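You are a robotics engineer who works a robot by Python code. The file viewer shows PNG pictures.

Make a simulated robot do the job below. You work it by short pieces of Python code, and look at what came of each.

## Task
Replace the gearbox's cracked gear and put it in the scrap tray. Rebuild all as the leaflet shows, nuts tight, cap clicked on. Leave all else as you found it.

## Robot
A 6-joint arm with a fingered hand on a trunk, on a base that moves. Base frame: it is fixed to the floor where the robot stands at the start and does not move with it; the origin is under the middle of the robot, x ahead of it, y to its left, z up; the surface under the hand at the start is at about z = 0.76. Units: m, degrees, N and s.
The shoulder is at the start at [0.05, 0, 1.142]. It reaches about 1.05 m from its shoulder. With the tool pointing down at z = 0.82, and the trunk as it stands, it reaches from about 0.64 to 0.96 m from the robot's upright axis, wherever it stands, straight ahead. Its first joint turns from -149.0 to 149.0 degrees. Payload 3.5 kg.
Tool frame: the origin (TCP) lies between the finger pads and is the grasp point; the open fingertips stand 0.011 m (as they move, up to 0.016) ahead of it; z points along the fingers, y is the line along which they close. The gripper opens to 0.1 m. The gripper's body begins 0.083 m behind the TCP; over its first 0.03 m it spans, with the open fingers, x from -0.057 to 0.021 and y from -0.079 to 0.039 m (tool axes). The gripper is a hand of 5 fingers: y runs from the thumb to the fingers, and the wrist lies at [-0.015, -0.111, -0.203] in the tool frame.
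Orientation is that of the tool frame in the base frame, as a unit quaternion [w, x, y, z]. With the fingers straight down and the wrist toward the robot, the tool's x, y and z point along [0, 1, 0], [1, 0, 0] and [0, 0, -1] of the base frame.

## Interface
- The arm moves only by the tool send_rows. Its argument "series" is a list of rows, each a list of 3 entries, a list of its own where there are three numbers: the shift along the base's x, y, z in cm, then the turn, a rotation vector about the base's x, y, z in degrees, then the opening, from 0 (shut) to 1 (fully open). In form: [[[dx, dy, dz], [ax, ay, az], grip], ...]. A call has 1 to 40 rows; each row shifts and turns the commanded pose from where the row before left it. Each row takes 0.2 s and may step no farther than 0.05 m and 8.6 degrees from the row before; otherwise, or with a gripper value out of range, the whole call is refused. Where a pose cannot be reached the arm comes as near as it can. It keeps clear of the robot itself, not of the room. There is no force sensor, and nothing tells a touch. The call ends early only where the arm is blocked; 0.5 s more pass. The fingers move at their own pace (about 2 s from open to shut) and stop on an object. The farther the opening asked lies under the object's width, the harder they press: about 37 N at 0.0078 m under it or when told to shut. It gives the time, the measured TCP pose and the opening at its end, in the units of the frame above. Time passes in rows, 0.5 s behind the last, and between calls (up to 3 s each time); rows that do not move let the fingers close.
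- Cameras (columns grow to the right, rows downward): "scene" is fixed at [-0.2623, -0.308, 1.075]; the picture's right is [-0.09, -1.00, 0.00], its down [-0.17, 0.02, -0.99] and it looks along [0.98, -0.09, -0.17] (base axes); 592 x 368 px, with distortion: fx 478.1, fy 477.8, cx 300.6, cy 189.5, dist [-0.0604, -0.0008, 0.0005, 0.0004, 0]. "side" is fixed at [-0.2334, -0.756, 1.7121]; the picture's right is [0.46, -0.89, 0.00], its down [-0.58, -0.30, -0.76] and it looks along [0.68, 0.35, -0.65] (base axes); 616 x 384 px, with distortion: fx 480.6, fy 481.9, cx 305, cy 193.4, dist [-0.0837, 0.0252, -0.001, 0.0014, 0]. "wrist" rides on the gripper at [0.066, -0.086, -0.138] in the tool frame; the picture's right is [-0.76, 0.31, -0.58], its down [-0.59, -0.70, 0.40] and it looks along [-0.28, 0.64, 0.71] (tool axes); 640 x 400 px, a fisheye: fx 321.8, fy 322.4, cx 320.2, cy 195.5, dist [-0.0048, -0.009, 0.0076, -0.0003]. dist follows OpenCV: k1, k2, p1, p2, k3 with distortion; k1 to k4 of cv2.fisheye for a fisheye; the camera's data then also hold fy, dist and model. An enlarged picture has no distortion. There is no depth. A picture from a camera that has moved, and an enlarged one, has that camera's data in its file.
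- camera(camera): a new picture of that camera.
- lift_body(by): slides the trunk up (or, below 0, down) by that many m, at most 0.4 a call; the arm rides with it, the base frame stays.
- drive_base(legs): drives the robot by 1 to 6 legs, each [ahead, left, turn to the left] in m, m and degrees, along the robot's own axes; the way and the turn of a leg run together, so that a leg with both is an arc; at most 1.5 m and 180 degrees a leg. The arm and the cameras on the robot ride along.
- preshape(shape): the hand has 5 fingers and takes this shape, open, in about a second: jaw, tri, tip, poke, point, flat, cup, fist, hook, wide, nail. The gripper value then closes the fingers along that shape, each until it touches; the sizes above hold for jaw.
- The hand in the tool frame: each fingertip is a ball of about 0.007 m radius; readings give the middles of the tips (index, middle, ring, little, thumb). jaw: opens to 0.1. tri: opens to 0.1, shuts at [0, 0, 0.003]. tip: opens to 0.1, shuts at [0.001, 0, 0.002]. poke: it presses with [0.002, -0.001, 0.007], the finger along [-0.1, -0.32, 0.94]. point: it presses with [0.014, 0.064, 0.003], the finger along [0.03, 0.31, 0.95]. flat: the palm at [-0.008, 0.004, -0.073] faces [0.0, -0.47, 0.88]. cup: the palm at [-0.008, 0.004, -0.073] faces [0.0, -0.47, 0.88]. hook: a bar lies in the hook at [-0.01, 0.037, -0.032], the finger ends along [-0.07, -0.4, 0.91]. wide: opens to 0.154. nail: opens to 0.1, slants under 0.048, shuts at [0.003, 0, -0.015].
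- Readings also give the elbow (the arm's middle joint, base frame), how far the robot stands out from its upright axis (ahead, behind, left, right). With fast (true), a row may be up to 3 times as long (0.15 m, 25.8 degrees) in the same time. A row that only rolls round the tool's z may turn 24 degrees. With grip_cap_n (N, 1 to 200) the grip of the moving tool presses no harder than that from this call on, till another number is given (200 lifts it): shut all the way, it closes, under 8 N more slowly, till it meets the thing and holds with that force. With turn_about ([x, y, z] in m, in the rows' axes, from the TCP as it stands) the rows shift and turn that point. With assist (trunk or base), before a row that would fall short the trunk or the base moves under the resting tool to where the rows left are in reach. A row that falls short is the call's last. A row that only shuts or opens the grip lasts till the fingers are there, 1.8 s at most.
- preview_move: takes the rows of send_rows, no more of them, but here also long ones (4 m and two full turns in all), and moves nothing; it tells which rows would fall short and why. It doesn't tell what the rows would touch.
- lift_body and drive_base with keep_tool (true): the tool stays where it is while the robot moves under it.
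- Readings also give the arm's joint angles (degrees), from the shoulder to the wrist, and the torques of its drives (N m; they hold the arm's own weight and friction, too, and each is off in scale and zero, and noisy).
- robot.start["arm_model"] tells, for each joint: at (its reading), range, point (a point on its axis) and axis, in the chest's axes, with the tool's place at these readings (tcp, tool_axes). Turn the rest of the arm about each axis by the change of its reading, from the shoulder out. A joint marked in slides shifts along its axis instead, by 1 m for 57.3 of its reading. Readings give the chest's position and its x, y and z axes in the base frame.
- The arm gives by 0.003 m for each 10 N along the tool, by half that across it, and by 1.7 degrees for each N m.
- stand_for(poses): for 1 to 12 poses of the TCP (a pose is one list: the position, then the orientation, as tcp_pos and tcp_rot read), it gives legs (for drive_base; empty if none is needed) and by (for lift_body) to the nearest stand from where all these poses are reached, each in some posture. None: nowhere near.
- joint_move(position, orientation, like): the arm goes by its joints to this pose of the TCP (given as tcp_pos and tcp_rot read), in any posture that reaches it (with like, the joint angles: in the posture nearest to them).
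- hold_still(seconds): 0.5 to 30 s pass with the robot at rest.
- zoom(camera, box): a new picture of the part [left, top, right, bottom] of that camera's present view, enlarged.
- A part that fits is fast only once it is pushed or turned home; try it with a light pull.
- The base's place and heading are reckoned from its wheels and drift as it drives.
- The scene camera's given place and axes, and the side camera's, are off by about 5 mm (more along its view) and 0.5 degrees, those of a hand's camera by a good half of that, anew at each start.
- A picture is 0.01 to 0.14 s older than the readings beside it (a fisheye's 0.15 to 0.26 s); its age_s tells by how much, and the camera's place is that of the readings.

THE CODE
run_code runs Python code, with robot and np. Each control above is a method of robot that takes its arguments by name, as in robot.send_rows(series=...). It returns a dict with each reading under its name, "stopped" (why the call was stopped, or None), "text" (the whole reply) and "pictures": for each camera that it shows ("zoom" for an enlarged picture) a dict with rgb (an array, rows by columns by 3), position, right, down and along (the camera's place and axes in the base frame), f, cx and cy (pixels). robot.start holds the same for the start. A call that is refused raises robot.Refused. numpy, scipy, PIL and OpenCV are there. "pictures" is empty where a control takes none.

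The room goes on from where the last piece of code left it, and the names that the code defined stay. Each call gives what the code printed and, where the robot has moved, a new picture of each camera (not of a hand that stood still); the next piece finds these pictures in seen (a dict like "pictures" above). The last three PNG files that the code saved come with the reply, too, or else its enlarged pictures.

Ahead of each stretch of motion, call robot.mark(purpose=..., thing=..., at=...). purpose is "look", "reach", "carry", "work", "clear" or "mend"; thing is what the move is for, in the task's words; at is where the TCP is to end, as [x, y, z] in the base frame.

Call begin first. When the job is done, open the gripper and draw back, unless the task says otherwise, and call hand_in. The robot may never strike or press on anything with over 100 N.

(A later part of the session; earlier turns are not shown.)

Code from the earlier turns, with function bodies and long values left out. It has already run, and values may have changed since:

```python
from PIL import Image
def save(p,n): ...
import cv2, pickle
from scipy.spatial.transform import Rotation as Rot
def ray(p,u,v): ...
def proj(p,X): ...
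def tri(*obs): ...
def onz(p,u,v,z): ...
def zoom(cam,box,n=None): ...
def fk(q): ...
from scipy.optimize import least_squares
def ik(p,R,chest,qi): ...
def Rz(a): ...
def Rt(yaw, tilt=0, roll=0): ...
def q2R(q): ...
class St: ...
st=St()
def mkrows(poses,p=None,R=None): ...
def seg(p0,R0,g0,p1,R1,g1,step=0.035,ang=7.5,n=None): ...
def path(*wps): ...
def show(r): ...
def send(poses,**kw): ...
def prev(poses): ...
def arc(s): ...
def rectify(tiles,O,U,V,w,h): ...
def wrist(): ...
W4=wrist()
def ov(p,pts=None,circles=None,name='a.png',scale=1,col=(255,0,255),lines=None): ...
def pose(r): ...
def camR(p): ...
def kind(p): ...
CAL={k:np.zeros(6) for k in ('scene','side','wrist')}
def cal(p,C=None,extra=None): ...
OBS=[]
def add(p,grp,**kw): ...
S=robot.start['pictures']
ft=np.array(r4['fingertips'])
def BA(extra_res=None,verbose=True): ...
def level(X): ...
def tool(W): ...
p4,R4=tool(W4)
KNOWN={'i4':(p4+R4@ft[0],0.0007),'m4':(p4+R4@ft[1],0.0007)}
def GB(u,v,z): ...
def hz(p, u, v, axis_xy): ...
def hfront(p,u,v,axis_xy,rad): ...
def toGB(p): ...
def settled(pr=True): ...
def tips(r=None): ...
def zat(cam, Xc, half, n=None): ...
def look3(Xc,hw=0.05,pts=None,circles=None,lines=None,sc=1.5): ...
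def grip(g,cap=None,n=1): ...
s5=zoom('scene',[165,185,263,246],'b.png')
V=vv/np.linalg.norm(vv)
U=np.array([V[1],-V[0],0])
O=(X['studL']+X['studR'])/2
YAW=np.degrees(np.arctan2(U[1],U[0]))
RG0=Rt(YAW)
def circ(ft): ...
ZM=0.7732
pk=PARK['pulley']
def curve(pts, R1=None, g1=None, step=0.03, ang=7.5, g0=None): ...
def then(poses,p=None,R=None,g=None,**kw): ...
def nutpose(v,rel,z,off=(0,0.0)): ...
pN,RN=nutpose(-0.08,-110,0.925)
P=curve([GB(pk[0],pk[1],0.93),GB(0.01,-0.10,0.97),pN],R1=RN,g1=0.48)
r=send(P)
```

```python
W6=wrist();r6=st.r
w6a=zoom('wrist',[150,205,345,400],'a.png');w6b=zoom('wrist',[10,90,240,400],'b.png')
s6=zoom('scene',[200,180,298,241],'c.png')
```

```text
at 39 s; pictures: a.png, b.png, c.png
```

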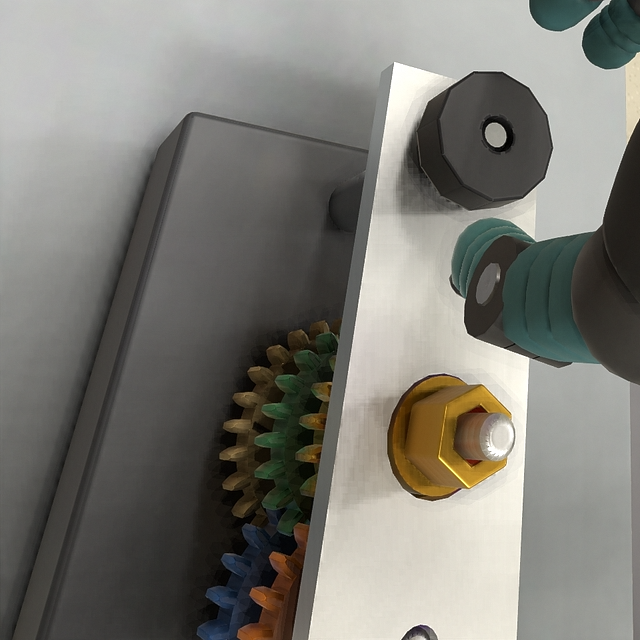

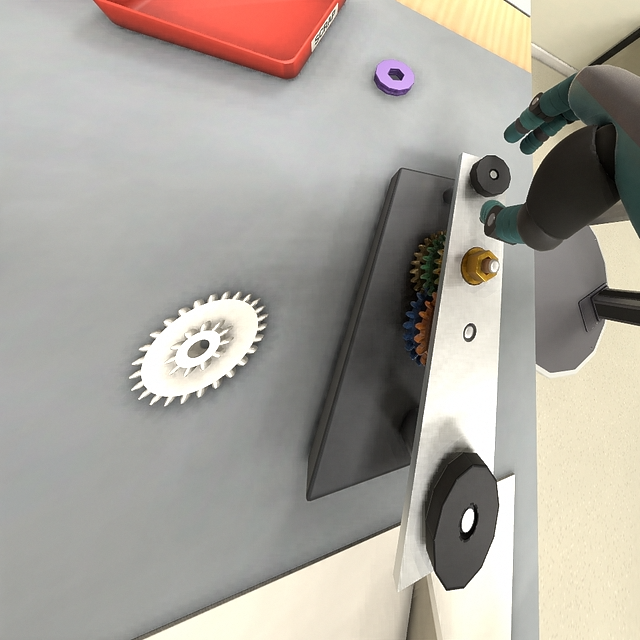

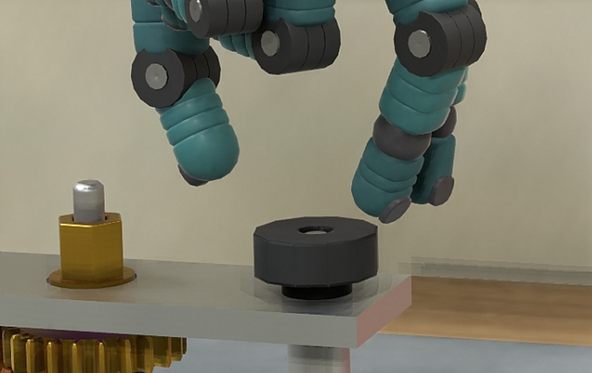

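```python
add(w6a,'W6',pBR=(394,62),studR=(496,134),shB=(500,437,2))
add(w6b,'W6',spare=(198,349),studL=(468,521),shA=(470,332),pBR=(462,152),studR=(493,174),pBL=(401,591,2),shB=(494,266))
add(s6,None,shB=(89,184,2));add(s5,None,shB=(301,153,2))
def BA(extra_res=None,verbose=True):
    names=sorted({o[2] for o in OBS});grps=sorted({o[1] for o in OBS if o[1]})
    X0=[]
    for n in names:
        ob=[(cal(o[0]),*o[3]) for o in OBS if o[2]==n]
        X0.append(KNOWN[n][0] if n in KNOWN else tri(*ob)[0])
    x0=np.r_[CAL['scene'],CAL['side'],CAL['wrist'],np.zeros(6*len(grps)),np.ravel(X0)]
    ng=18+6*len(grps)
    def unpack(x):
        return dict(scene=x[:6],side=x[6:12],wrist=x[12:18]),{g:x[18+6*i:24+6*i] for i,g in enumerate(grps)},{n:x[ng+3*i:ng+3*i+3] for i,n in enumerate(names)}
    def f(x):
        C,G,X=unpack(x);res=[];cache={}
        for p,g,n,uv,s in OBS:
            if id(p) not in cache: cache[id(p)]=cal(p,C,G.get(g))
            res+=list((proj(cache[id(p)],X[n])[0]-uv)/s)
        for k in('scene','side'): res+=list(C[k][:3]/np.array([.006,.006,.012]))+list(C[k][3:]/np.radians(0.5))
        res+=list(C['wrist'][:3]/.003)+list(C['wrist'][3:]/np.radians(0.3))
        for g in grps: res+=list(G[g][:3]/.0007)+list(G[g][3:]/np.radians(0.1))
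        for n,(v,s,g,W) in KNOWN.items():
            e=G[g];vv=W+e[:3]+Rot.from_rotvec(e[3:]).apply(v-W);res+=list((X[n]-vv)/s)
        if extra_res: res+=list(extra_res(X))
        return np.array(res)
    s=least_squares(f,x0,x_scale=1e-3,loss='soft_l1');C,G,X=unpack(s.x)
    cov=np.linalg.inv(s.jac.T@s.jac);sd=np.sqrt(np.diag(cov))
    if verbose:
        for k in C: print(k,(C[k][:3]*1000).round(1),np.degrees(C[k][3:]).round(2))
        for k in G: print(k,(G[k][:3]*1000).round(1),np.degrees(G[k][3:]).round(2))
        for i,n in enumerate(names): print(n,X[n],(sd[ng+3*i:ng+3*i+3]*1000).round(1))
        rs=f(s.x);print('big',[(OBS[i][2],kind(OBS[i][0]),rs[2*i:2*i+2].round(1)) for i in range(len(OBS)) if np.abs(rs[2*i:2*i+2]).max()>1.5],'cost',s.cost)
    return C,G,X
KNOWN={'i4':(p4+R4@ft[0],0.0012,'W4',W4['position']),'m4':(p4+R4@ft[1],0.0012,'W4',W4['position'])}
C,G,X=BA(level);CAL.update(C)
def setframe():
    global V,U,O,YAW,RG0
    vv=X['studL']-X['studR'];print('span',np.linalg.norm(vv));vv[2]=0;V=vv/np.linalg.norm(vv);U=np.array([V[1],-V[0],0]);O=(X['studL']+X['studR'])/2;YAW=np.degrees(np.arctan2(U[1],U[0]));RG0=Rt(YAW);print(O,YAW)
setframe()
for k in ('shA','shB','cap','spare','pFL','pFR','pBL','pBR'): print(k,toGB(X[k]))
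```

```text
scene [ 1.3  0.7 22.2] [0.03 0.06 0.16]
side [1.3 0.1 4.3] [ 0.09  0.06 -0.09]
wrist [-0.7  1.  -0.2] [-0.09 -0.13 -0.07]
W1 [-1.   0.4 -0.1] [ 0.04  0.05 -0.05]
W4 [ 0.8 -0.9  0.4] [-0.05 -0.01  0.02]
W5 [0.1 0.4 0.1] [ 0.02 -0.01  0.03]
W6 [-0.1 -0.1 -0.3] [-0.02  0.01 -0.  ]
bFL [ 0.4808 -0.1186  0.8161] [1.2 1.3 2.3]
cap [ 0.493  -0.2459  0.9221] [0.8 0.8 1.4]
foot [ 0.7523 -0.1577  0.776 ] [3.4 1.8 3.4]
i4 [ 0.5172 -0.242   0.9729] [0.9 0.8 1.2]
lbn [ 0.4361 -0.0503  0.7754] [1.3 1.9 2.4]
lfar [ 0.8267 -0.1952  0.7753] [3.2 1.8 2.4]
ltf [ 0.8388 -0.1581  1.0356] [5.2 2.8 2. ]
ltn [ 0.4509 -0.0111  1.0355] [3.3 2.8 1.9]
m4 [ 0.5116 -0.2583  0.9725] [0.9 0.8 1.2]
matFR [ 0.73   -0.7017  0.776 ] [6.5 3.8 4.3]
pBL [ 0.5515 -0.1446  0.8905] [1.1 1.1 1.4]
pBR [ 0.487  -0.3288  0.8904] [0.8 0.8 1.4]
pFL [ 0.511  -0.1299  0.8904] [0.9 1.1 1.4]
pFR [ 0.446  -0.3147  0.8904] [0.7 0.7 1.4]
shA [ 0.5046 -0.2123  0.8902] [0.8 0.8 1.7]
shB [ 0.4928 -0.2464  0.9153] [0.8 0.7 1.3]
spare [ 0.6346 -0.2448  0.7952] [1.4 1.  2.1]
studL [ 0.5253 -0.1541  0.9058] [0.9 1.  1.4]
studR [ 0.4723 -0.3048  0.9058] [0.7 0.7 1.4]
big [] cost 16.525253670454262
span 0.15975306497594488
[ 0.4988 -0.2294  0.9058] -19.362707305481685
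shA [-0.0002  0.0181  0.8902]
shB [-0.0001 -0.018   0.9153]
cap [-0.     -0.0175  0.9221]
spare [0.1332 0.0305 0.7952]
pFL [-0.0215  0.098   0.8904]
pFR [-0.0216 -0.098   0.8904]
pBL [0.0216 0.0975 0.8905]
pBR [ 0.0218 -0.0977  0.8904]
at 39 s; pictures: none, as the robot has not moved
```

```python
ZM=0.7738
r=send(path(dict(p=GB(-0.0005,-0.0818,0.9038),R=Rt(YAW-110),step=0.008)))
r=grip(0.26,cap=15);print(circ(r['fingertips']))
```

```text
t 39.8 tcp [ 0.472  -0.3046  0.906 ] err mm [0.8 1.8 2.2] rot err [-0.07  0.15  0.1 ] w 0.0495 stopped None
   q [17.4, 87.2, 0.0, 12.2, -34.7, -100.8, 109.2] tq [-0.36, 19.24, -0.57, -1.48, -0.72, 0.02, 0.07]
t 41.5 tcp [ 0.4746 -0.3044  0.9054] err mm [3.4 2.  1.6] rot err [0.04 0.11 0.1 ] w 0.0269 stopped None
   q [17.4, 87.2, 0.0, 12.2, -34.7, -100.7, 109.2] tq [1.01, 19.06, -0.67, -2.0, -1.22, -0.34, 0.06]
   tips [[0.0094, 0.0183, 0.0038], [-0.0087, 0.0176, 0.0025], [-0.0234, -0.0187, -0.0507], [-0.0309, -0.0178, -0.0584], [0.0002, -0.0213, 0.0025]]
(array([ 0.0011, -0.0006]), np.float64(0.020685119793835364))
at 41 s; pictures: scene, wrist, side
```

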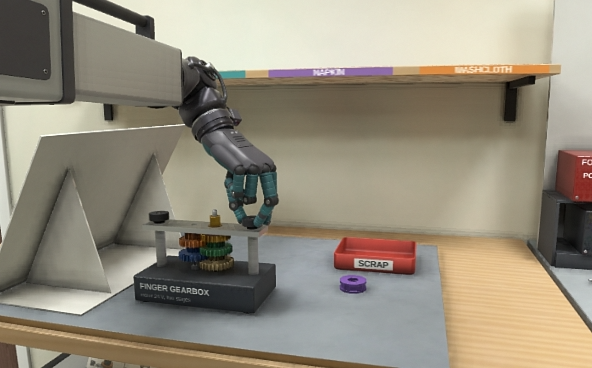

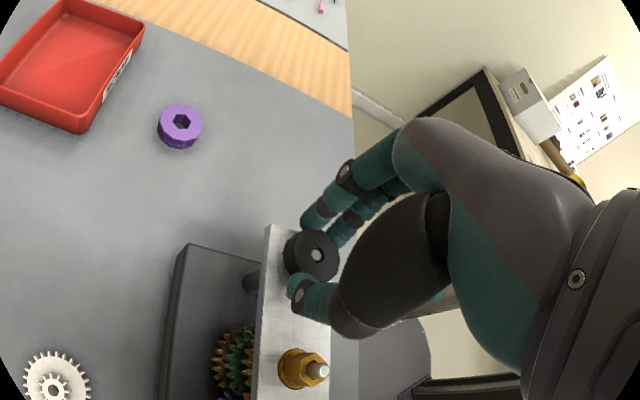

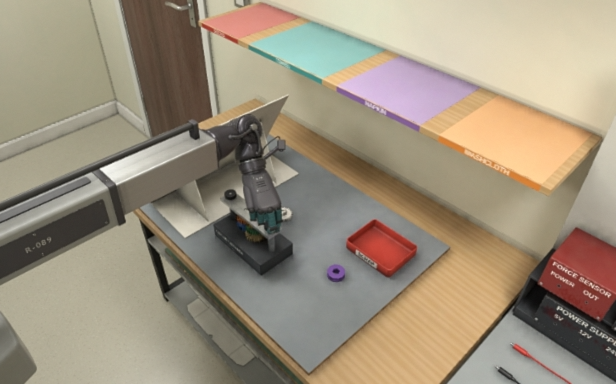

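```python
settled();look3(GB(0,-.08,.905),circles=[(GB(0,-.08,.9065),.016)],pts=list(tips()[[0,1,4]]));print([toGB(t) for t in tips()[[0,1,4]]])
```

```text
settled GB [ 0.0008 -0.0797  0.9053] err(u,v,z) mm [1.3 2.1 1.5] rot err [0.1  0.19 0.06]
[array([ 0.0033, -0.1001,  0.9015]), array([-0.0134, -0.0933,  0.9029]), array([ 0.0082, -0.0598,  0.9028])]
at 41 s; pictures: a.png, b.png, c.png
```

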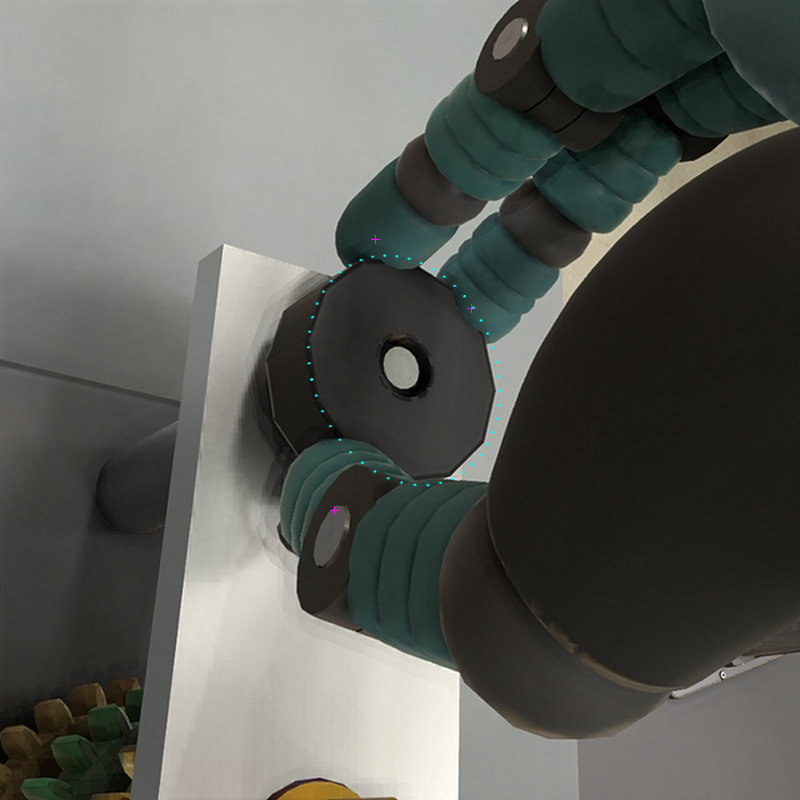

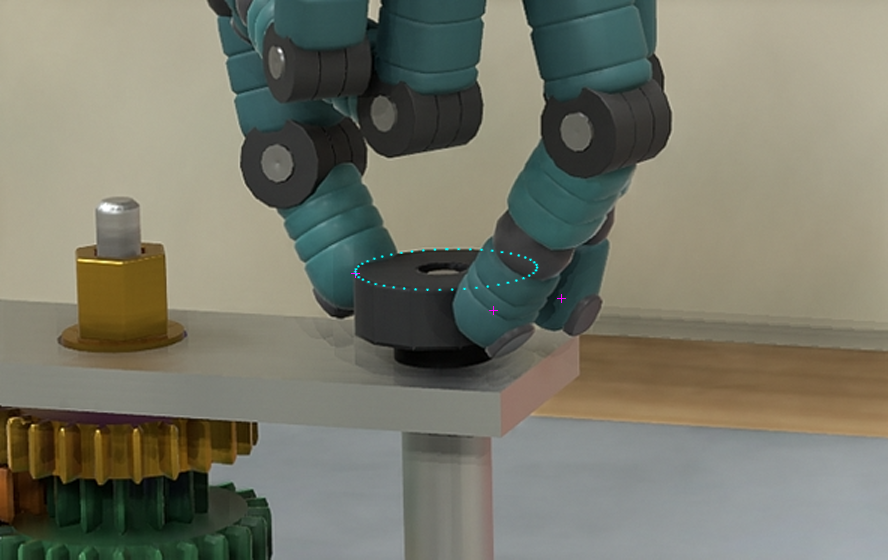

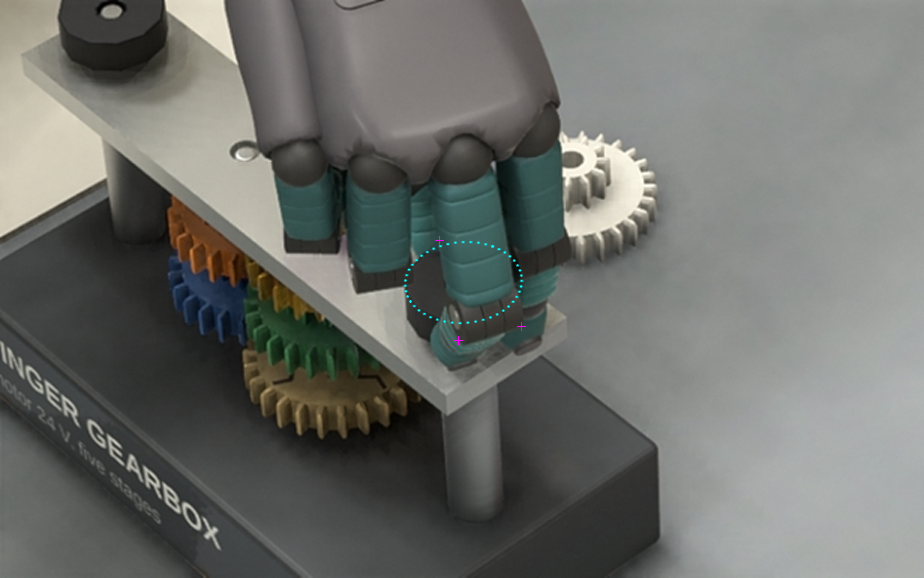

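```python
def corr(rel): return np.array([np.interp(rel,[-110,0,120],[-0.0005,-0.0008,-0.0008]),np.interp(rel,[-110,-40,0,120],[-0.0018,-0.0008,0,0.0005])])
def stroke(v,a0,a1,z0,z1,g,da=8.0,ease=True):
    n=int(np.ceil(abs(a1-a0)/da));fs=np.arange(1,n+1)/n
    if ease: fs=np.r_[0.4/n,fs[:-1],1-0.4/n,1]
    out=[]
    for f in fs:
        a=a0+(a1-a0)*f;c=corr(a);out.append((GB(c[0],v+c[1],z0+(z1-z0)*f),Rt(YAW+a),g))
    return out
robot.mark(purpose="work",thing="right nut",at=list(GB(0,-0.08,0.9055)))
P=stroke(-0.08,-110,120,0.9038,0.9053,0.255)
prev(P)
r=send(P);print(r['fingertips'],circ(r['fingertips']))
```

```text
every row is in reach
fingertips at the last pose, as now bent (base frame): [[0.459, -0.288, 0.904], [0.477, -0.284, 0.905], [0.497, -0.318, 0.958], [0.505, -0.316, 0.967], [0.475, -0.324, 0.906]]
t 48.2 tcp [ 0.4721 -0.3048  0.9077] err mm [ 0.4 -0.6  2.4] rot err [ 0.26 -0.32 -0.42] w 0.0264 stopped None
   q [32.8, 87.6, 0.0, 15.8, 28.6, -112.2, -128.3] tq [-1.6, 20.5, -0.57, -1.44, 0.74, -0.39, 0.07]
[[0.0091, 0.0182, 0.0037], [-0.0088, 0.0181, 0.0024], [-0.0234, -0.0175, -0.0473], [-0.0318, -0.0173, -0.054], [0.0002, -0.0209, 0.0032]] (array([ 0.0003, -0.0003]), np.float64(0.02055084177449688))
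at 48 s; pictures: scene, wrist, side
```

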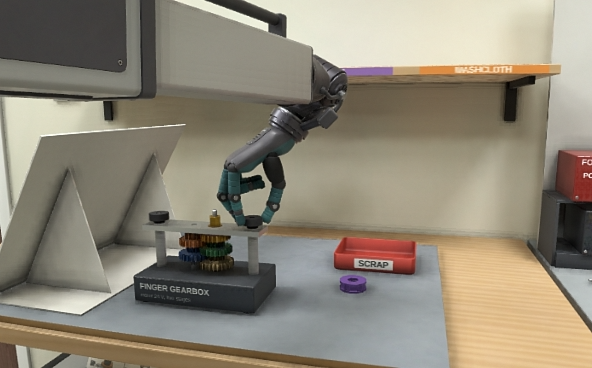

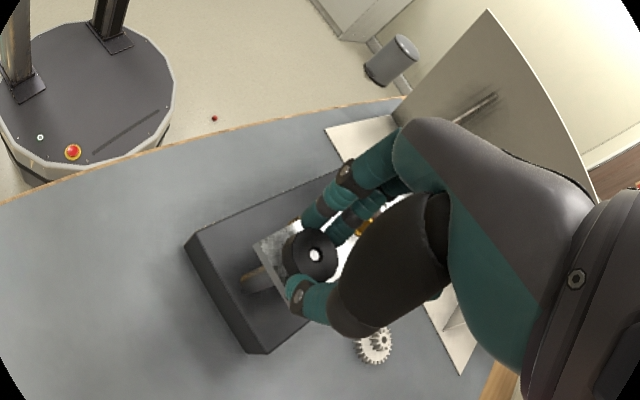

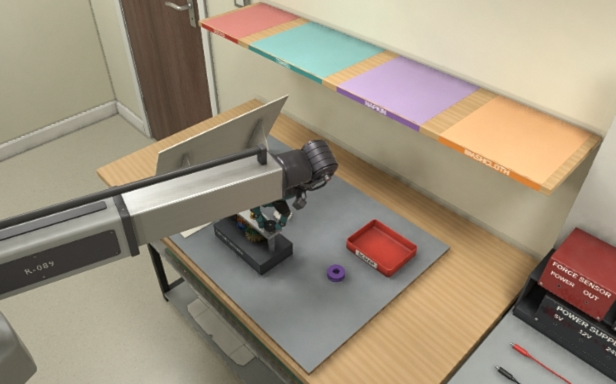

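```python
settled();look3(GB(0,-.08,.905),circles=[(GB(0,-.08,.9065),.016),(GB(0,-.08,.8904),.009)],pts=list(tips()[[0,1,4]])+[X['pFR'],X['pBR'],X['shB']]);print([toGB(t) for t in tips()[[0,1,4]]])
```

```text
settled GB [ 0.0006 -0.0819  0.9076] err(u,v,z) mm [ 1.4 -2.4  2.3] rot err [ 0.21 -0.38 -0.24]
[array([-0.0163, -0.0706,  0.9039]), array([-0.0007, -0.0618,  0.9053]), array([ 0.0108, -0.1002,  0.9043])]
at 48 s; pictures: a.png, b.png, c.png
```

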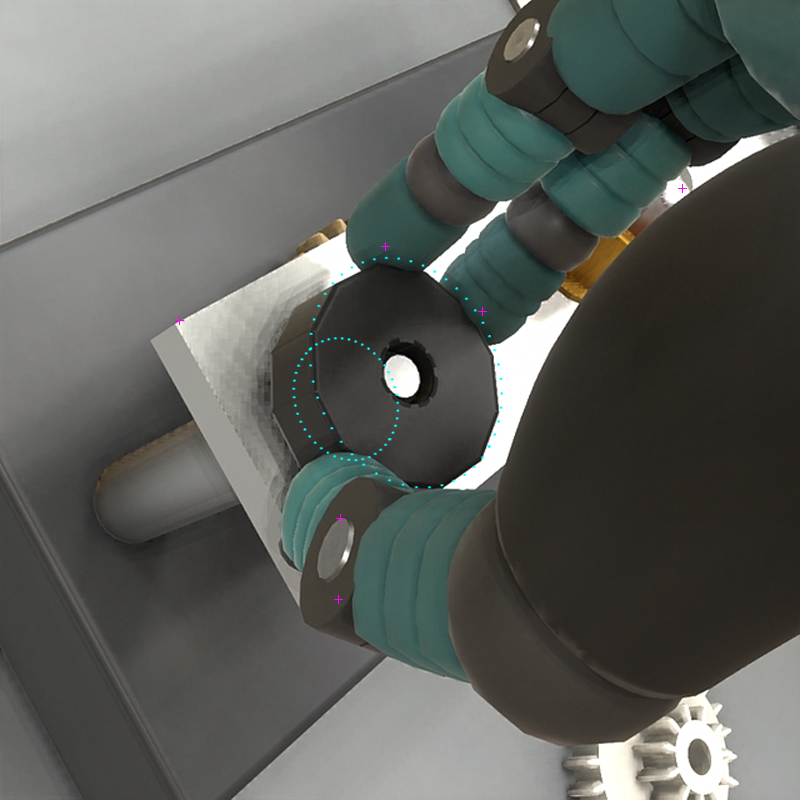

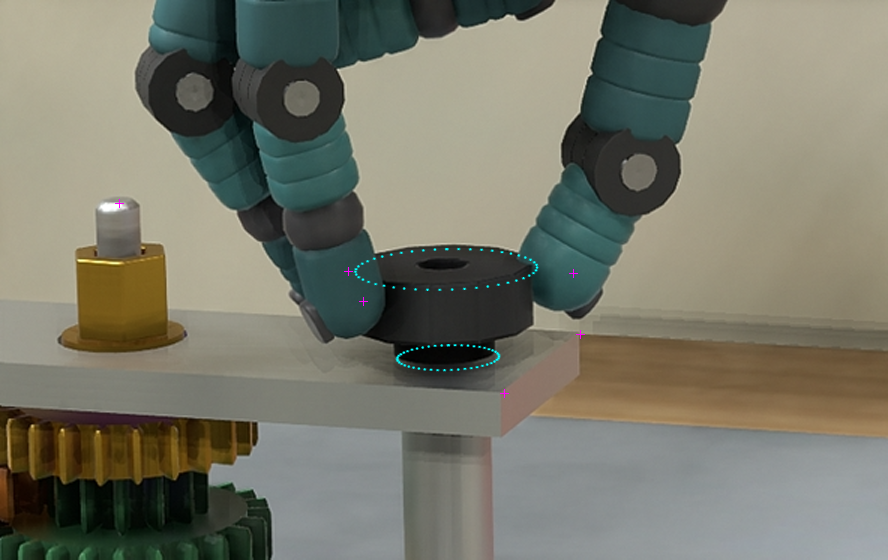

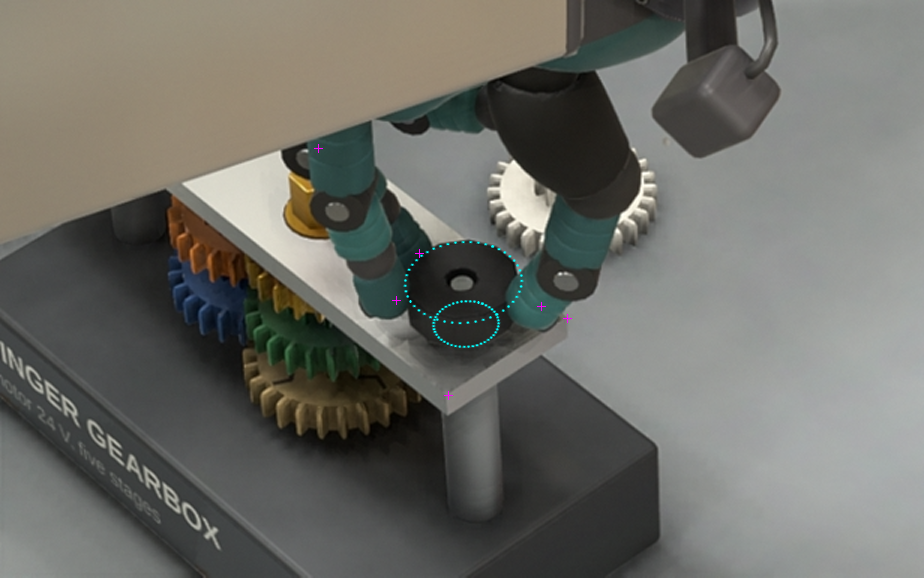

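```python
W7=wrist();c7=zoom('wrist',[180,85,250,155],'a.png')
m=(c7['rgb'][...,0].astype(int)-c7['rgb'][...,1]>50);yy,xx=np.nonzero(m);print(xx.mean(),yy.mean())
CAPF=onz(cal(c7),xx.mean(),yy.mean(),0.009);print('cap on floor',CAPF)
s7=zoom('scene',[200,180,298,241],'b.png')
Image.fromarray(cv2.resize(np.hstack([s6['rgb'][190:330,230:420],s7['rgb'][190:330,230:420]]),None,fx=4,fy=4,interpolation=cv2.INTER_CUBIC)).save('c.png')
print(s6['cx'],s6['cy'],s7['cx'],s7['cy'],s7['f'])
print('pulley',toGB(tri((cal(W6),176,131),(cal(S['side']),337,270),(cal(S['scene']),353,280))[0]))
```

```text
339.55044699872286 325.2758620689655
cap on floor [0.1023 0.461  0.009 ]
607.3 59.7 607.3 59.7 2875.9
pulley [ 0.0861 -0.2233  0.7894]
at 48 s; pictures: a.png, b.png, c.png
```

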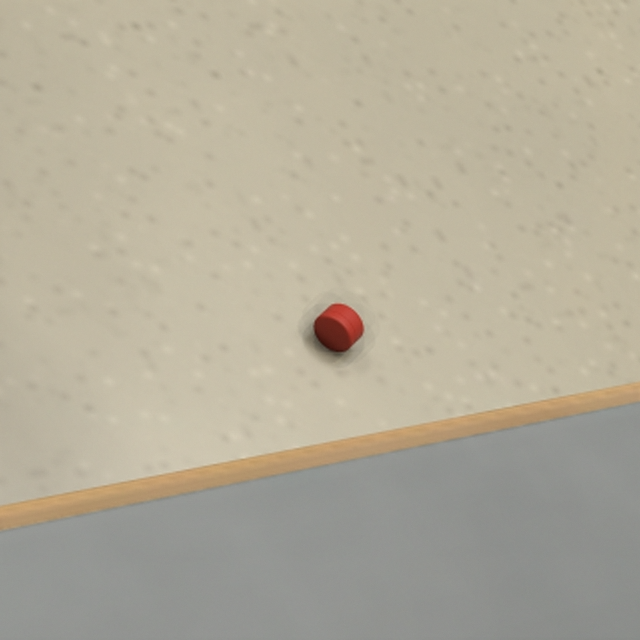

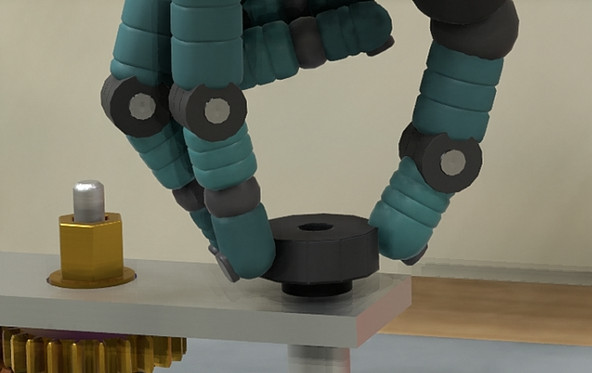

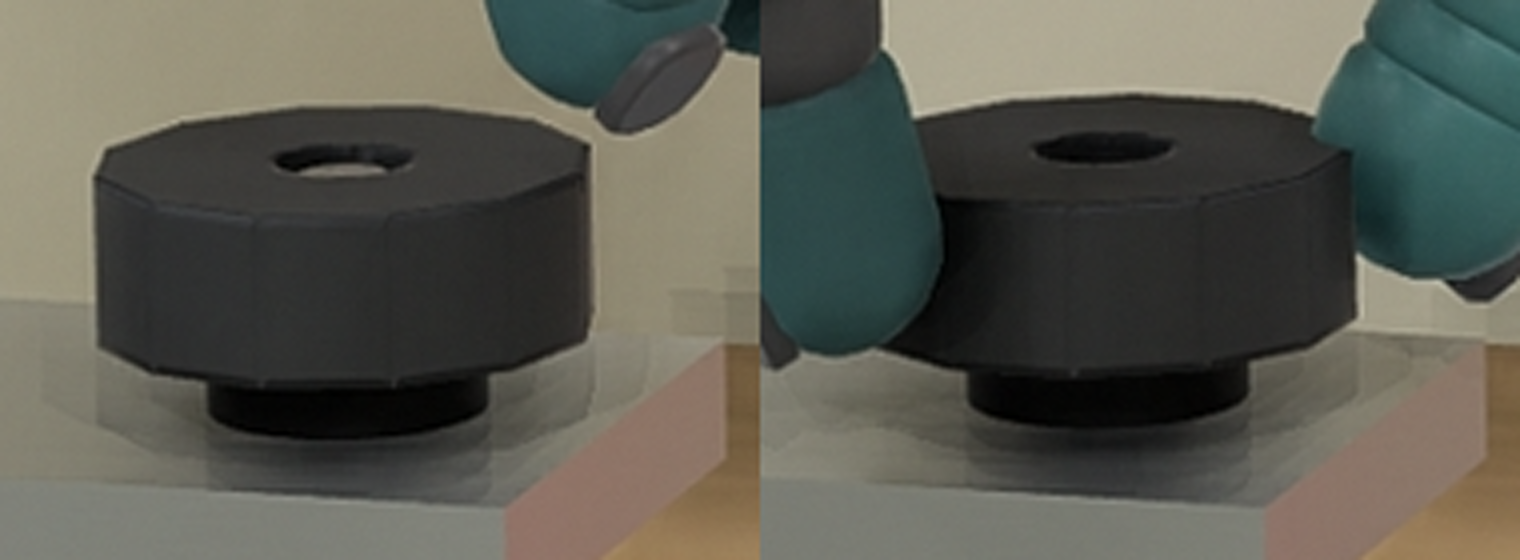

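```python
def nut_stroke(v,a_from,a0,a1,z0,z1,gc=0.255,go=0.44,cap=15,da=9.0):
    zc=st.p[2]
    P=[(st.p,st.R,go)]+stroke(v,a_from,a0,zc,z0,go,da=20)
    P+=[(P[-1][0],P[-1][1],gc)]
    send(P,grip_cap_n=cap)
    return send(stroke(v,a0,a1,z0,z1,gc,da=da))
def nutpic(v,name='c.png'):
    box=[200,180,298,241] if v<0 else [110,178,208,239]
    s=zoom('scene',box);c=cal(s)
    im=cv2.resize(s['rgb'],None,fx=2,fy=2,interpolation=cv2.INTER_CUBIC)
    for k in range(0,18,2):
        u,w=(proj(c,GB(-0.009,v,0.8904+k*0.001))[0]+0.5)*2-0.5
        cv2.line(im,(int(u)-6,int(round(w))),(int(u)+6,int(round(w))),(255,255,0),1);
        if k%4==0: cv2.putText(im,str(k),(int(u)+9,int(w)+4),0,0.4,(255,255,0),1)
    Image.fromarray(im).save(name);return s
r=nut_stroke(-0.08,120,-128,120,0.9042,0.9066);print(r['fingertips'],circ(r['fingertips']))
s8=nutpic(-0.08)
```

```text
t 54.5 tcp [ 0.4723 -0.3052  0.9061] err mm [1.1 1.2 1.9] rot err [ 0.16  0.3  -0.12] w 0.0258 stopped None
   q [18.7, 87.4, 0.0, 14.1, -29.8, -110.1, 123.9] tq [0.92, 20.12, -0.59, -2.89, -1.12, -0.57, 0.11]
t 61.0 tcp [ 0.4712 -0.3047  0.9088] err mm [-0.5 -0.5  2.2] rot err [ 0.24 -0.09 -0.31] w 0.0278 stopped None
   q [32.7, 87.7, 0.0, 15.8, 28.4, -112.3, -128.3] tq [-1.33, 21.51, -0.74, 0.47, 0.73, -0.12, -0.03]
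[[0.0084, 0.0193, 0.003], [-0.0085, 0.0203, 0.0032], [-0.0228, -0.0184, -0.0509], [-0.0325, -0.0174, -0.0582], [0.0021, -0.0223, 0.0033]] (array([-0.0013, -0.0005]), np.float64(0.022041081688150815))
at 61 s; pictures: scene, wrist, side, c.png
```

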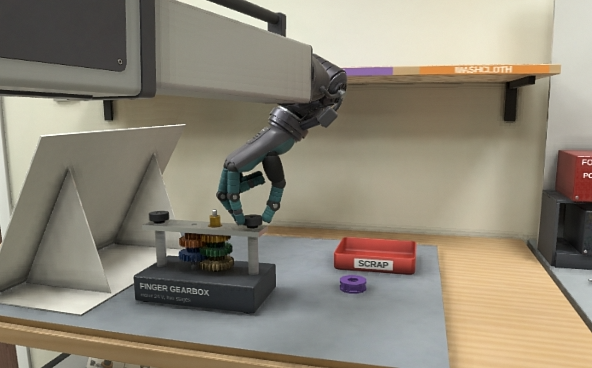

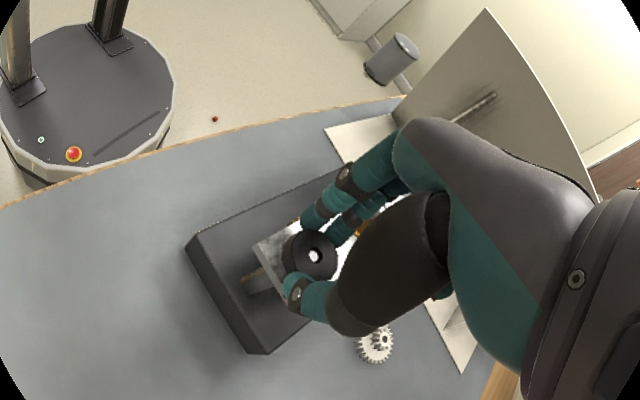

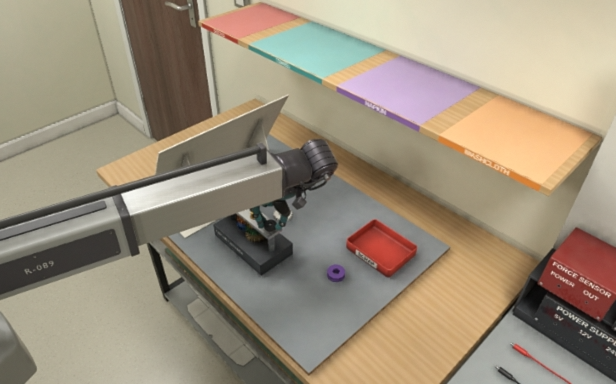

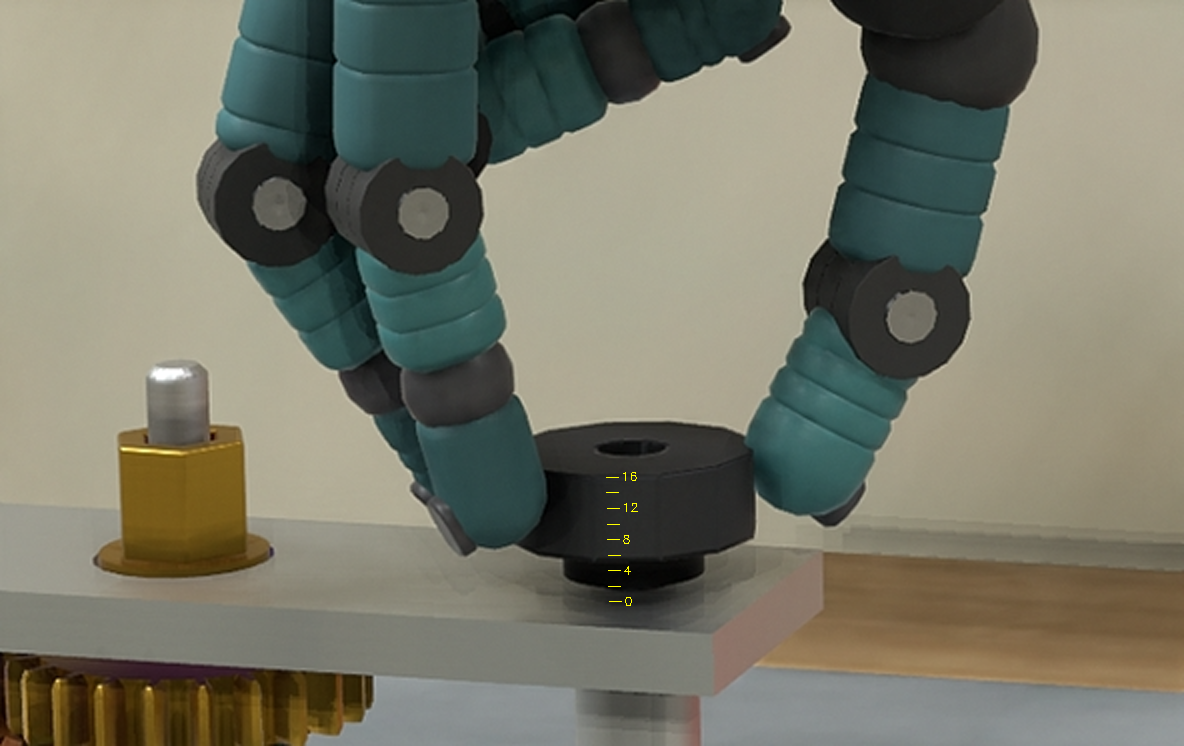

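```python
r=nut_stroke(-0.08,120,-128,120,0.9047,0.9075);print(r['fingertips'],circ(r['fingertips']))
s9=nutpic(-0.08)
```

```text
t 67.3 tcp [ 0.4723 -0.3057  0.9089] err mm [1.1 0.7 4.2] rot err [ 0.27  0.25 -0.12] w 0.0271 stopped None
   q [18.6, 87.6, 0.0, 14.1, -29.9, -110.3, 123.7] tq [1.42, 20.41, -0.71, -2.47, -1.27, -0.59, 0.09]
t 73.8 tcp [ 0.4713 -0.3051  0.9114] err mm [-0.4 -0.9  3.9] rot err [0.34 0.03 0.15] w 0.025 stopped None
   q [32.8, 87.8, 0.0, 15.9, 28.4, -112.8, -128.6] tq [1.24, 19.32, -0.7, -4.72, -0.27, -1.21, 0.16]
[[0.0091, 0.0205, 0.0039], [-0.0103, 0.0203, 0.0041], [-0.0233, -0.0176, -0.0504], [-0.0319, -0.0174, -0.0574], [-0.0007, -0.0209, 0.0028]] (array([-0.0004,  0.0009]), np.float64(0.02179069811409038))
at 74 s; pictures: scene, wrist, side, c.png
```

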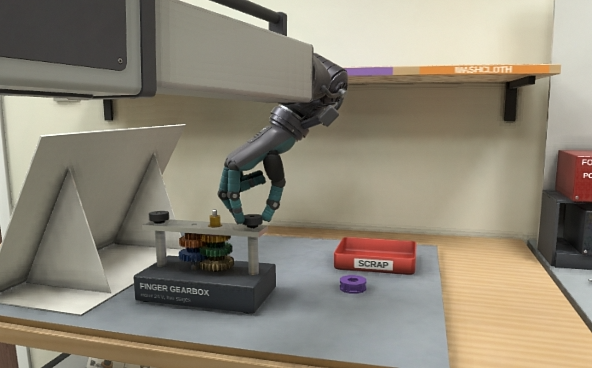

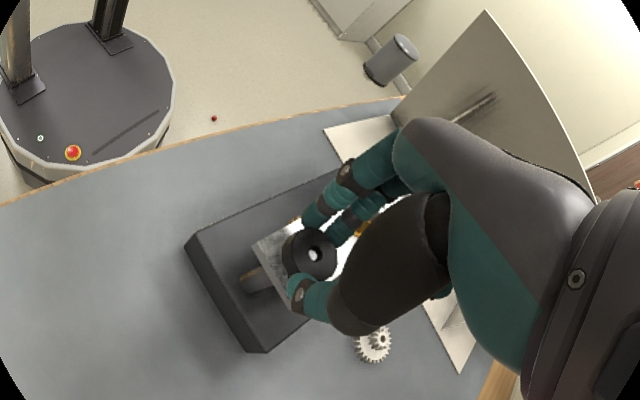

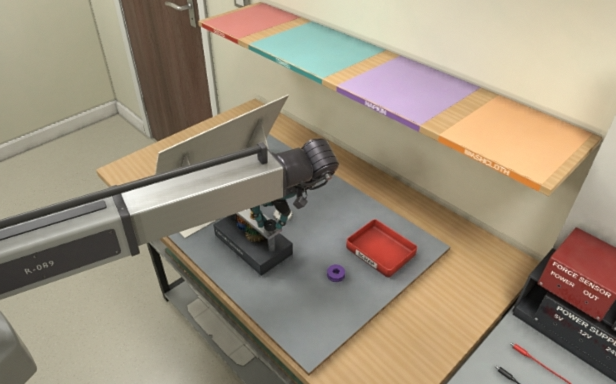

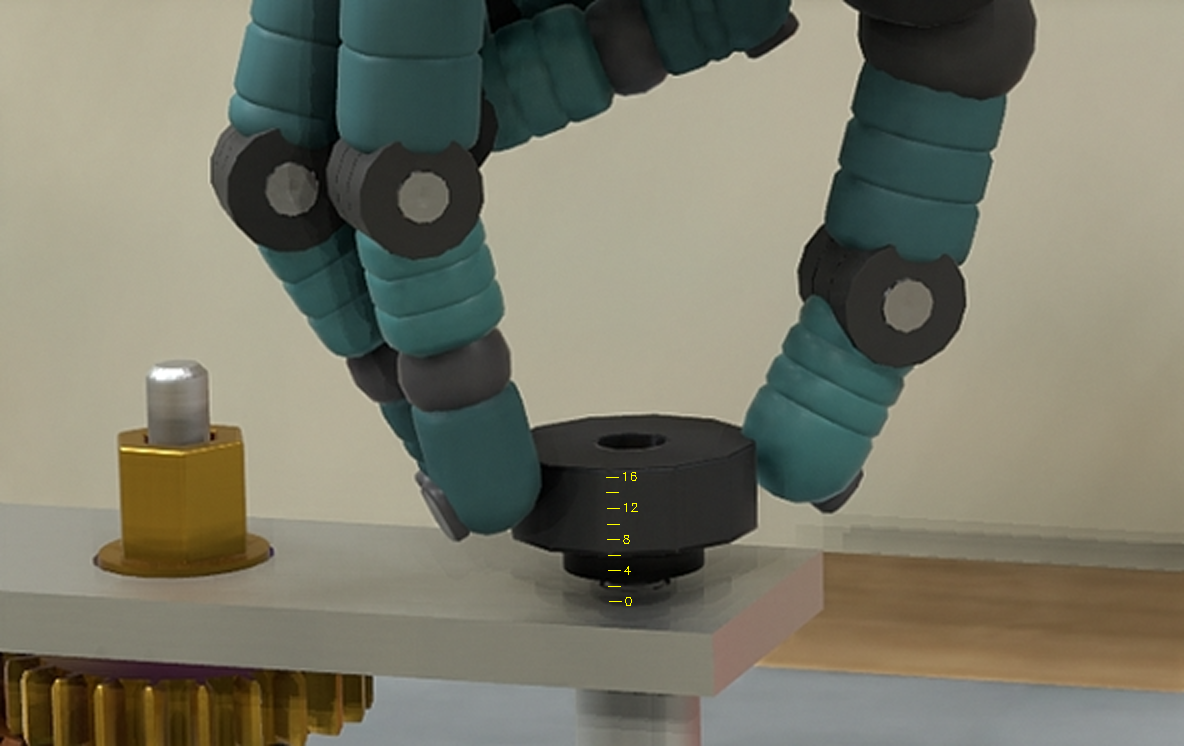

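```python
settled()
r=nut_stroke(-0.08,120,-128,120,0.9032,0.9058);print(r['fingertips'],circ(r['fingertips']))
s9=nutpic(-0.08)
```

```text
settled GB [ 0.0005 -0.0819  0.9108] err(u,v,z) mm [ 1.3 -2.4  3.3] rot err [ 0.34 -0.14  0.2 ]
t 80.1 tcp [ 0.4721 -0.3076  0.9048] err mm [ 0.9 -1.2  1.6] rot err [-0.06 -0.1  -0.02] w 0.0263 stopped None
   q [18.7, 87.4, 0.0, 14.1, -30.0, -109.8, 124.0] tq [1.67, 20.73, -0.62, -3.6, -1.25, -0.92, 0.12]
t 86.7 tcp [ 0.4721 -0.3061  0.9103] err mm [ 0.4 -1.9  4.5] rot err [ 0.37 -0.31  0.26] w 0.0277 stopped None
   q [32.9, 87.8, 0.0, 15.9, 28.5, -112.6, -128.8] tq [2.34, 21.04, -0.74, -2.39, -0.2, -1.08, 0.15]
[[0.0087, 0.0216, 0.003], [-0.0093, 0.0198, 0.0047], [-0.0232, -0.0184, -0.052], [-0.0318, -0.0176, -0.0589], [0.0, -0.0215, 0.0019]] (array([0.0017, 0.0006]), np.float64(0.022148792194724445))
at 87 s; pictures: scene, wrist, side, c.png
```

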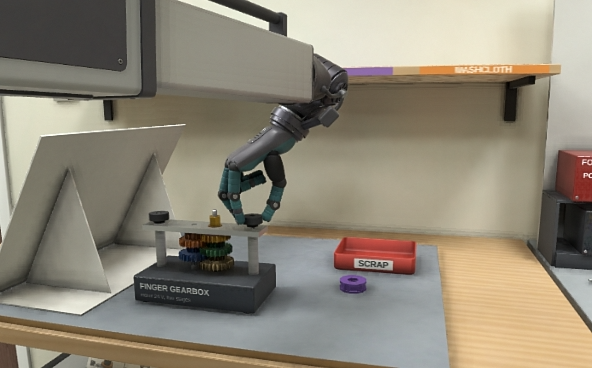

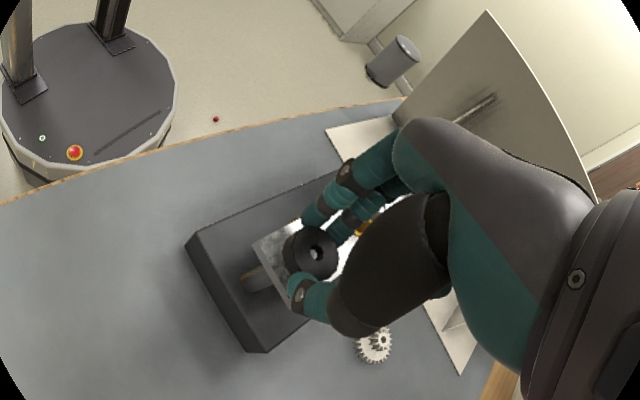

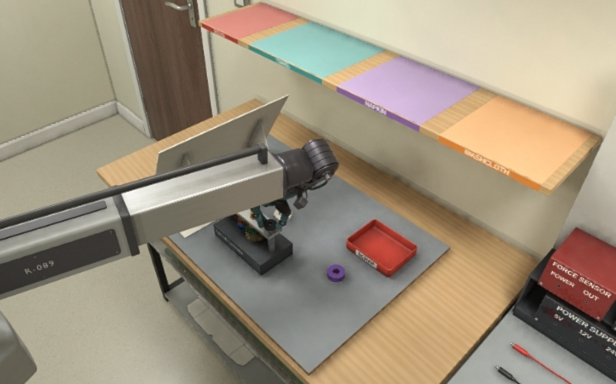

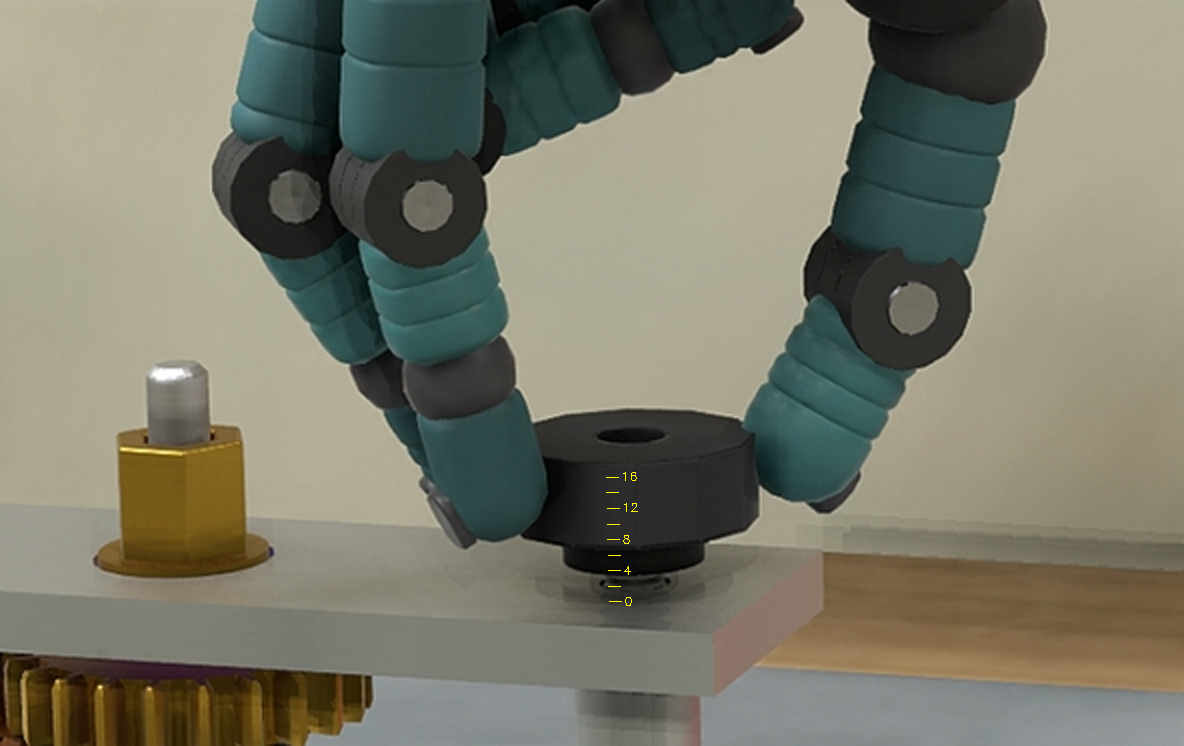

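```python
def top_edge(s,c0,c1,r0,r1):
    g=s['rgb'][r0:r1,c0:c1].astype(float).mean(2).mean(1);hi=np.median(g[:6]);lo=g.min();th=hi-0.5*(hi-np.percentile(g,30))
    k=np.argmax(g<th);return r0+k-1+(g[k-1]-th)/(g[k-1]-g[k])
def riseR(s=None):
    s=s or zoom('scene',[200,180,298,241]);return (top_edge(s6,306,330,170,260)-top_edge(s,306,330,150,260))/3.92
print([round(riseR(s),2) for s in (s7,s8,s9)])
last=riseR()
for k in range(2):
    z0=0.9032+(last-2.4)*0.001
    r=nut_stroke(-0.08,120,-128,120,z0,z0+0.0026)
    s9=nutpic(-0.08);h=riseR(s9);print('rise',h,circ(r['fingertips']))
    d=h-last;last=h
    if abs(d-0.85)>0.4: break
```

```text
[np.float64(0.73), np.float64(1.47), np.float64(3.07)]
t 92.4 tcp [ 0.4716 -0.306   0.9073] err mm [0.4 0.4 3.4] rot err [ 0.31  0.09 -0.12] w 0.0272 stopped None
   q [18.8, 87.5, 0.0, 14.1, -29.9, -110.1, 123.7] tq [1.26, 20.35, -0.67, -4.34, -1.16, -0.9, 0.06]
t 98.9 tcp [ 0.4709 -0.3062  0.9119] err mm [-0.8 -2.   5.4] rot err [ 0.36 -0.2  -0.2 ] w 0.0245 stopped None
   q [33.0, 87.8, 0.0, 15.9, 28.6, -112.6, -128.3] tq [1.83, 21.52, -0.67, -0.36, -0.29, -0.58, 0.14]
rise 3.814252991447622 (array([-0.0008,  0.001 ]), np.float64(0.021626444415808976))
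t 106.0 tcp [ 0.4712 -0.3074  0.9082] err mm [-0.  -1.   3.6] rot err [ 0.01  0.26 -0.12] w 0.0265 stopped None
   q [18.8, 87.6, 0.0, 14.1, -30.1, -110.1, 123.6] tq [1.7, 19.5, -0.58, -3.39, -1.29, -0.65, 0.14]
t 112.5 tcp [ 0.4723 -0.3066  0.9131] err mm [ 0.6 -2.4  5.9] rot err [ 0.16 -0.45 -0.08] w 0.0253 stopped None
   q [32.9, 88.0, 0.0, 15.9, 28.6, -112.6, -128.6] tq [2.18, 21.28, -0.67, -1.72, -0.44, -0.9, 0.2]
rise 4.580382077689888 (array([0.0006, 0.0017]), np.float64(0.020263998143500907))
at 112 s; pictures: scene, wrist, side, c.png
```

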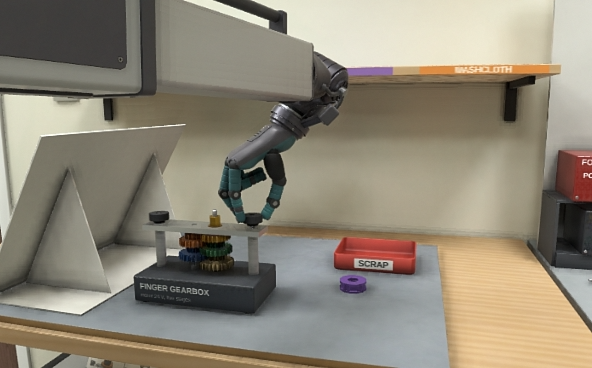

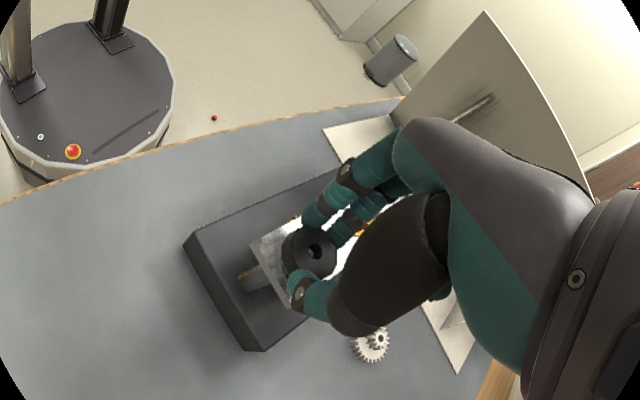

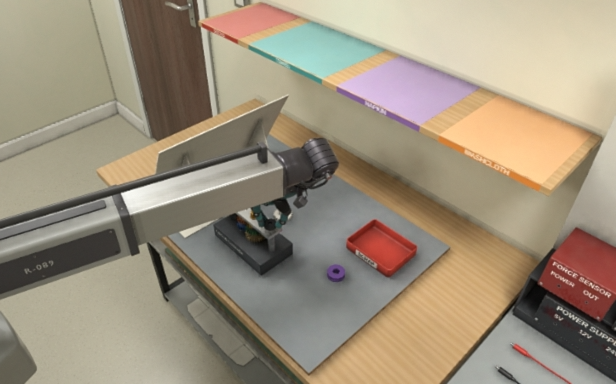

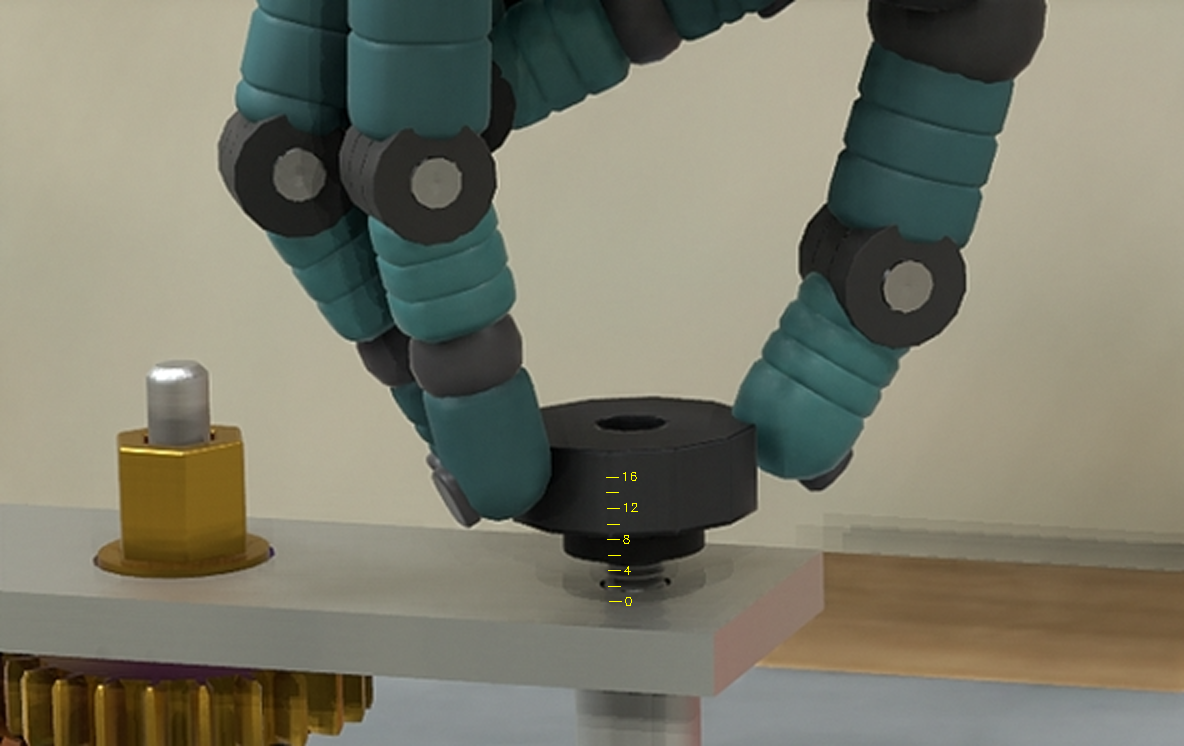

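```python
def resync(du=None,gain=1.0):
    if du is None: d=(st.mp-st.p)*gain
    else: d=du[0]*U+du[1]*V+np.array([0,0,du[2]])
    st.p=st.p+d;print('resync mm',(d*1000).round(1))
settled();resync([0.0005,-0.002,0.005])
for k in range(2):
    z0=0.9034+last*0.001
    r=nut_stroke(-0.08,120,-128,120,z0,z0+0.0024)
    s9=nutpic(-0.08);h=riseR(s9);print('rise',h,circ(r['fingertips']))
    d=h-last;last=h
    if abs(d-0.8)>0.35: break
```

```text
settled GB [ 0.0015 -0.0827  0.9132] err(u,v,z) mm [ 2.3 -3.2  5.9] rot err [ 0.2  -0.6  -0.01]
resync mm [-0.2 -2.1  5. ]
t 118.8 tcp [ 0.4725 -0.3062  0.9091] err mm [1.3 0.2 1.1] rot err [ 0.27  0.25 -0.28] w 0.0275 stopped None
   q [18.7, 87.6, 0.0, 14.0, -29.8, -110.2, 123.6] tq [2.02, 19.44, -0.58, -3.63, -1.43, -0.71, 0.17]
t 125.3 tcp [ 0.4714 -0.3043  0.9105] err mm [-0.3 -0.1  0.1] rot err [ 0.26 -0.32  0.03] w 0.027 stopped None
   q [32.9, 87.8, 0.0, 15.8, 28.4, -112.6, -128.6] tq [1.44, 20.83, -0.74, -1.03, -0.31, -0.7, 0.2]
rise 6.521557704241979 (array([0.0013, 0.0005]), np.float64(0.021199554014985703))
at 125 s; pictures: scene, wrist, side, c.png
```

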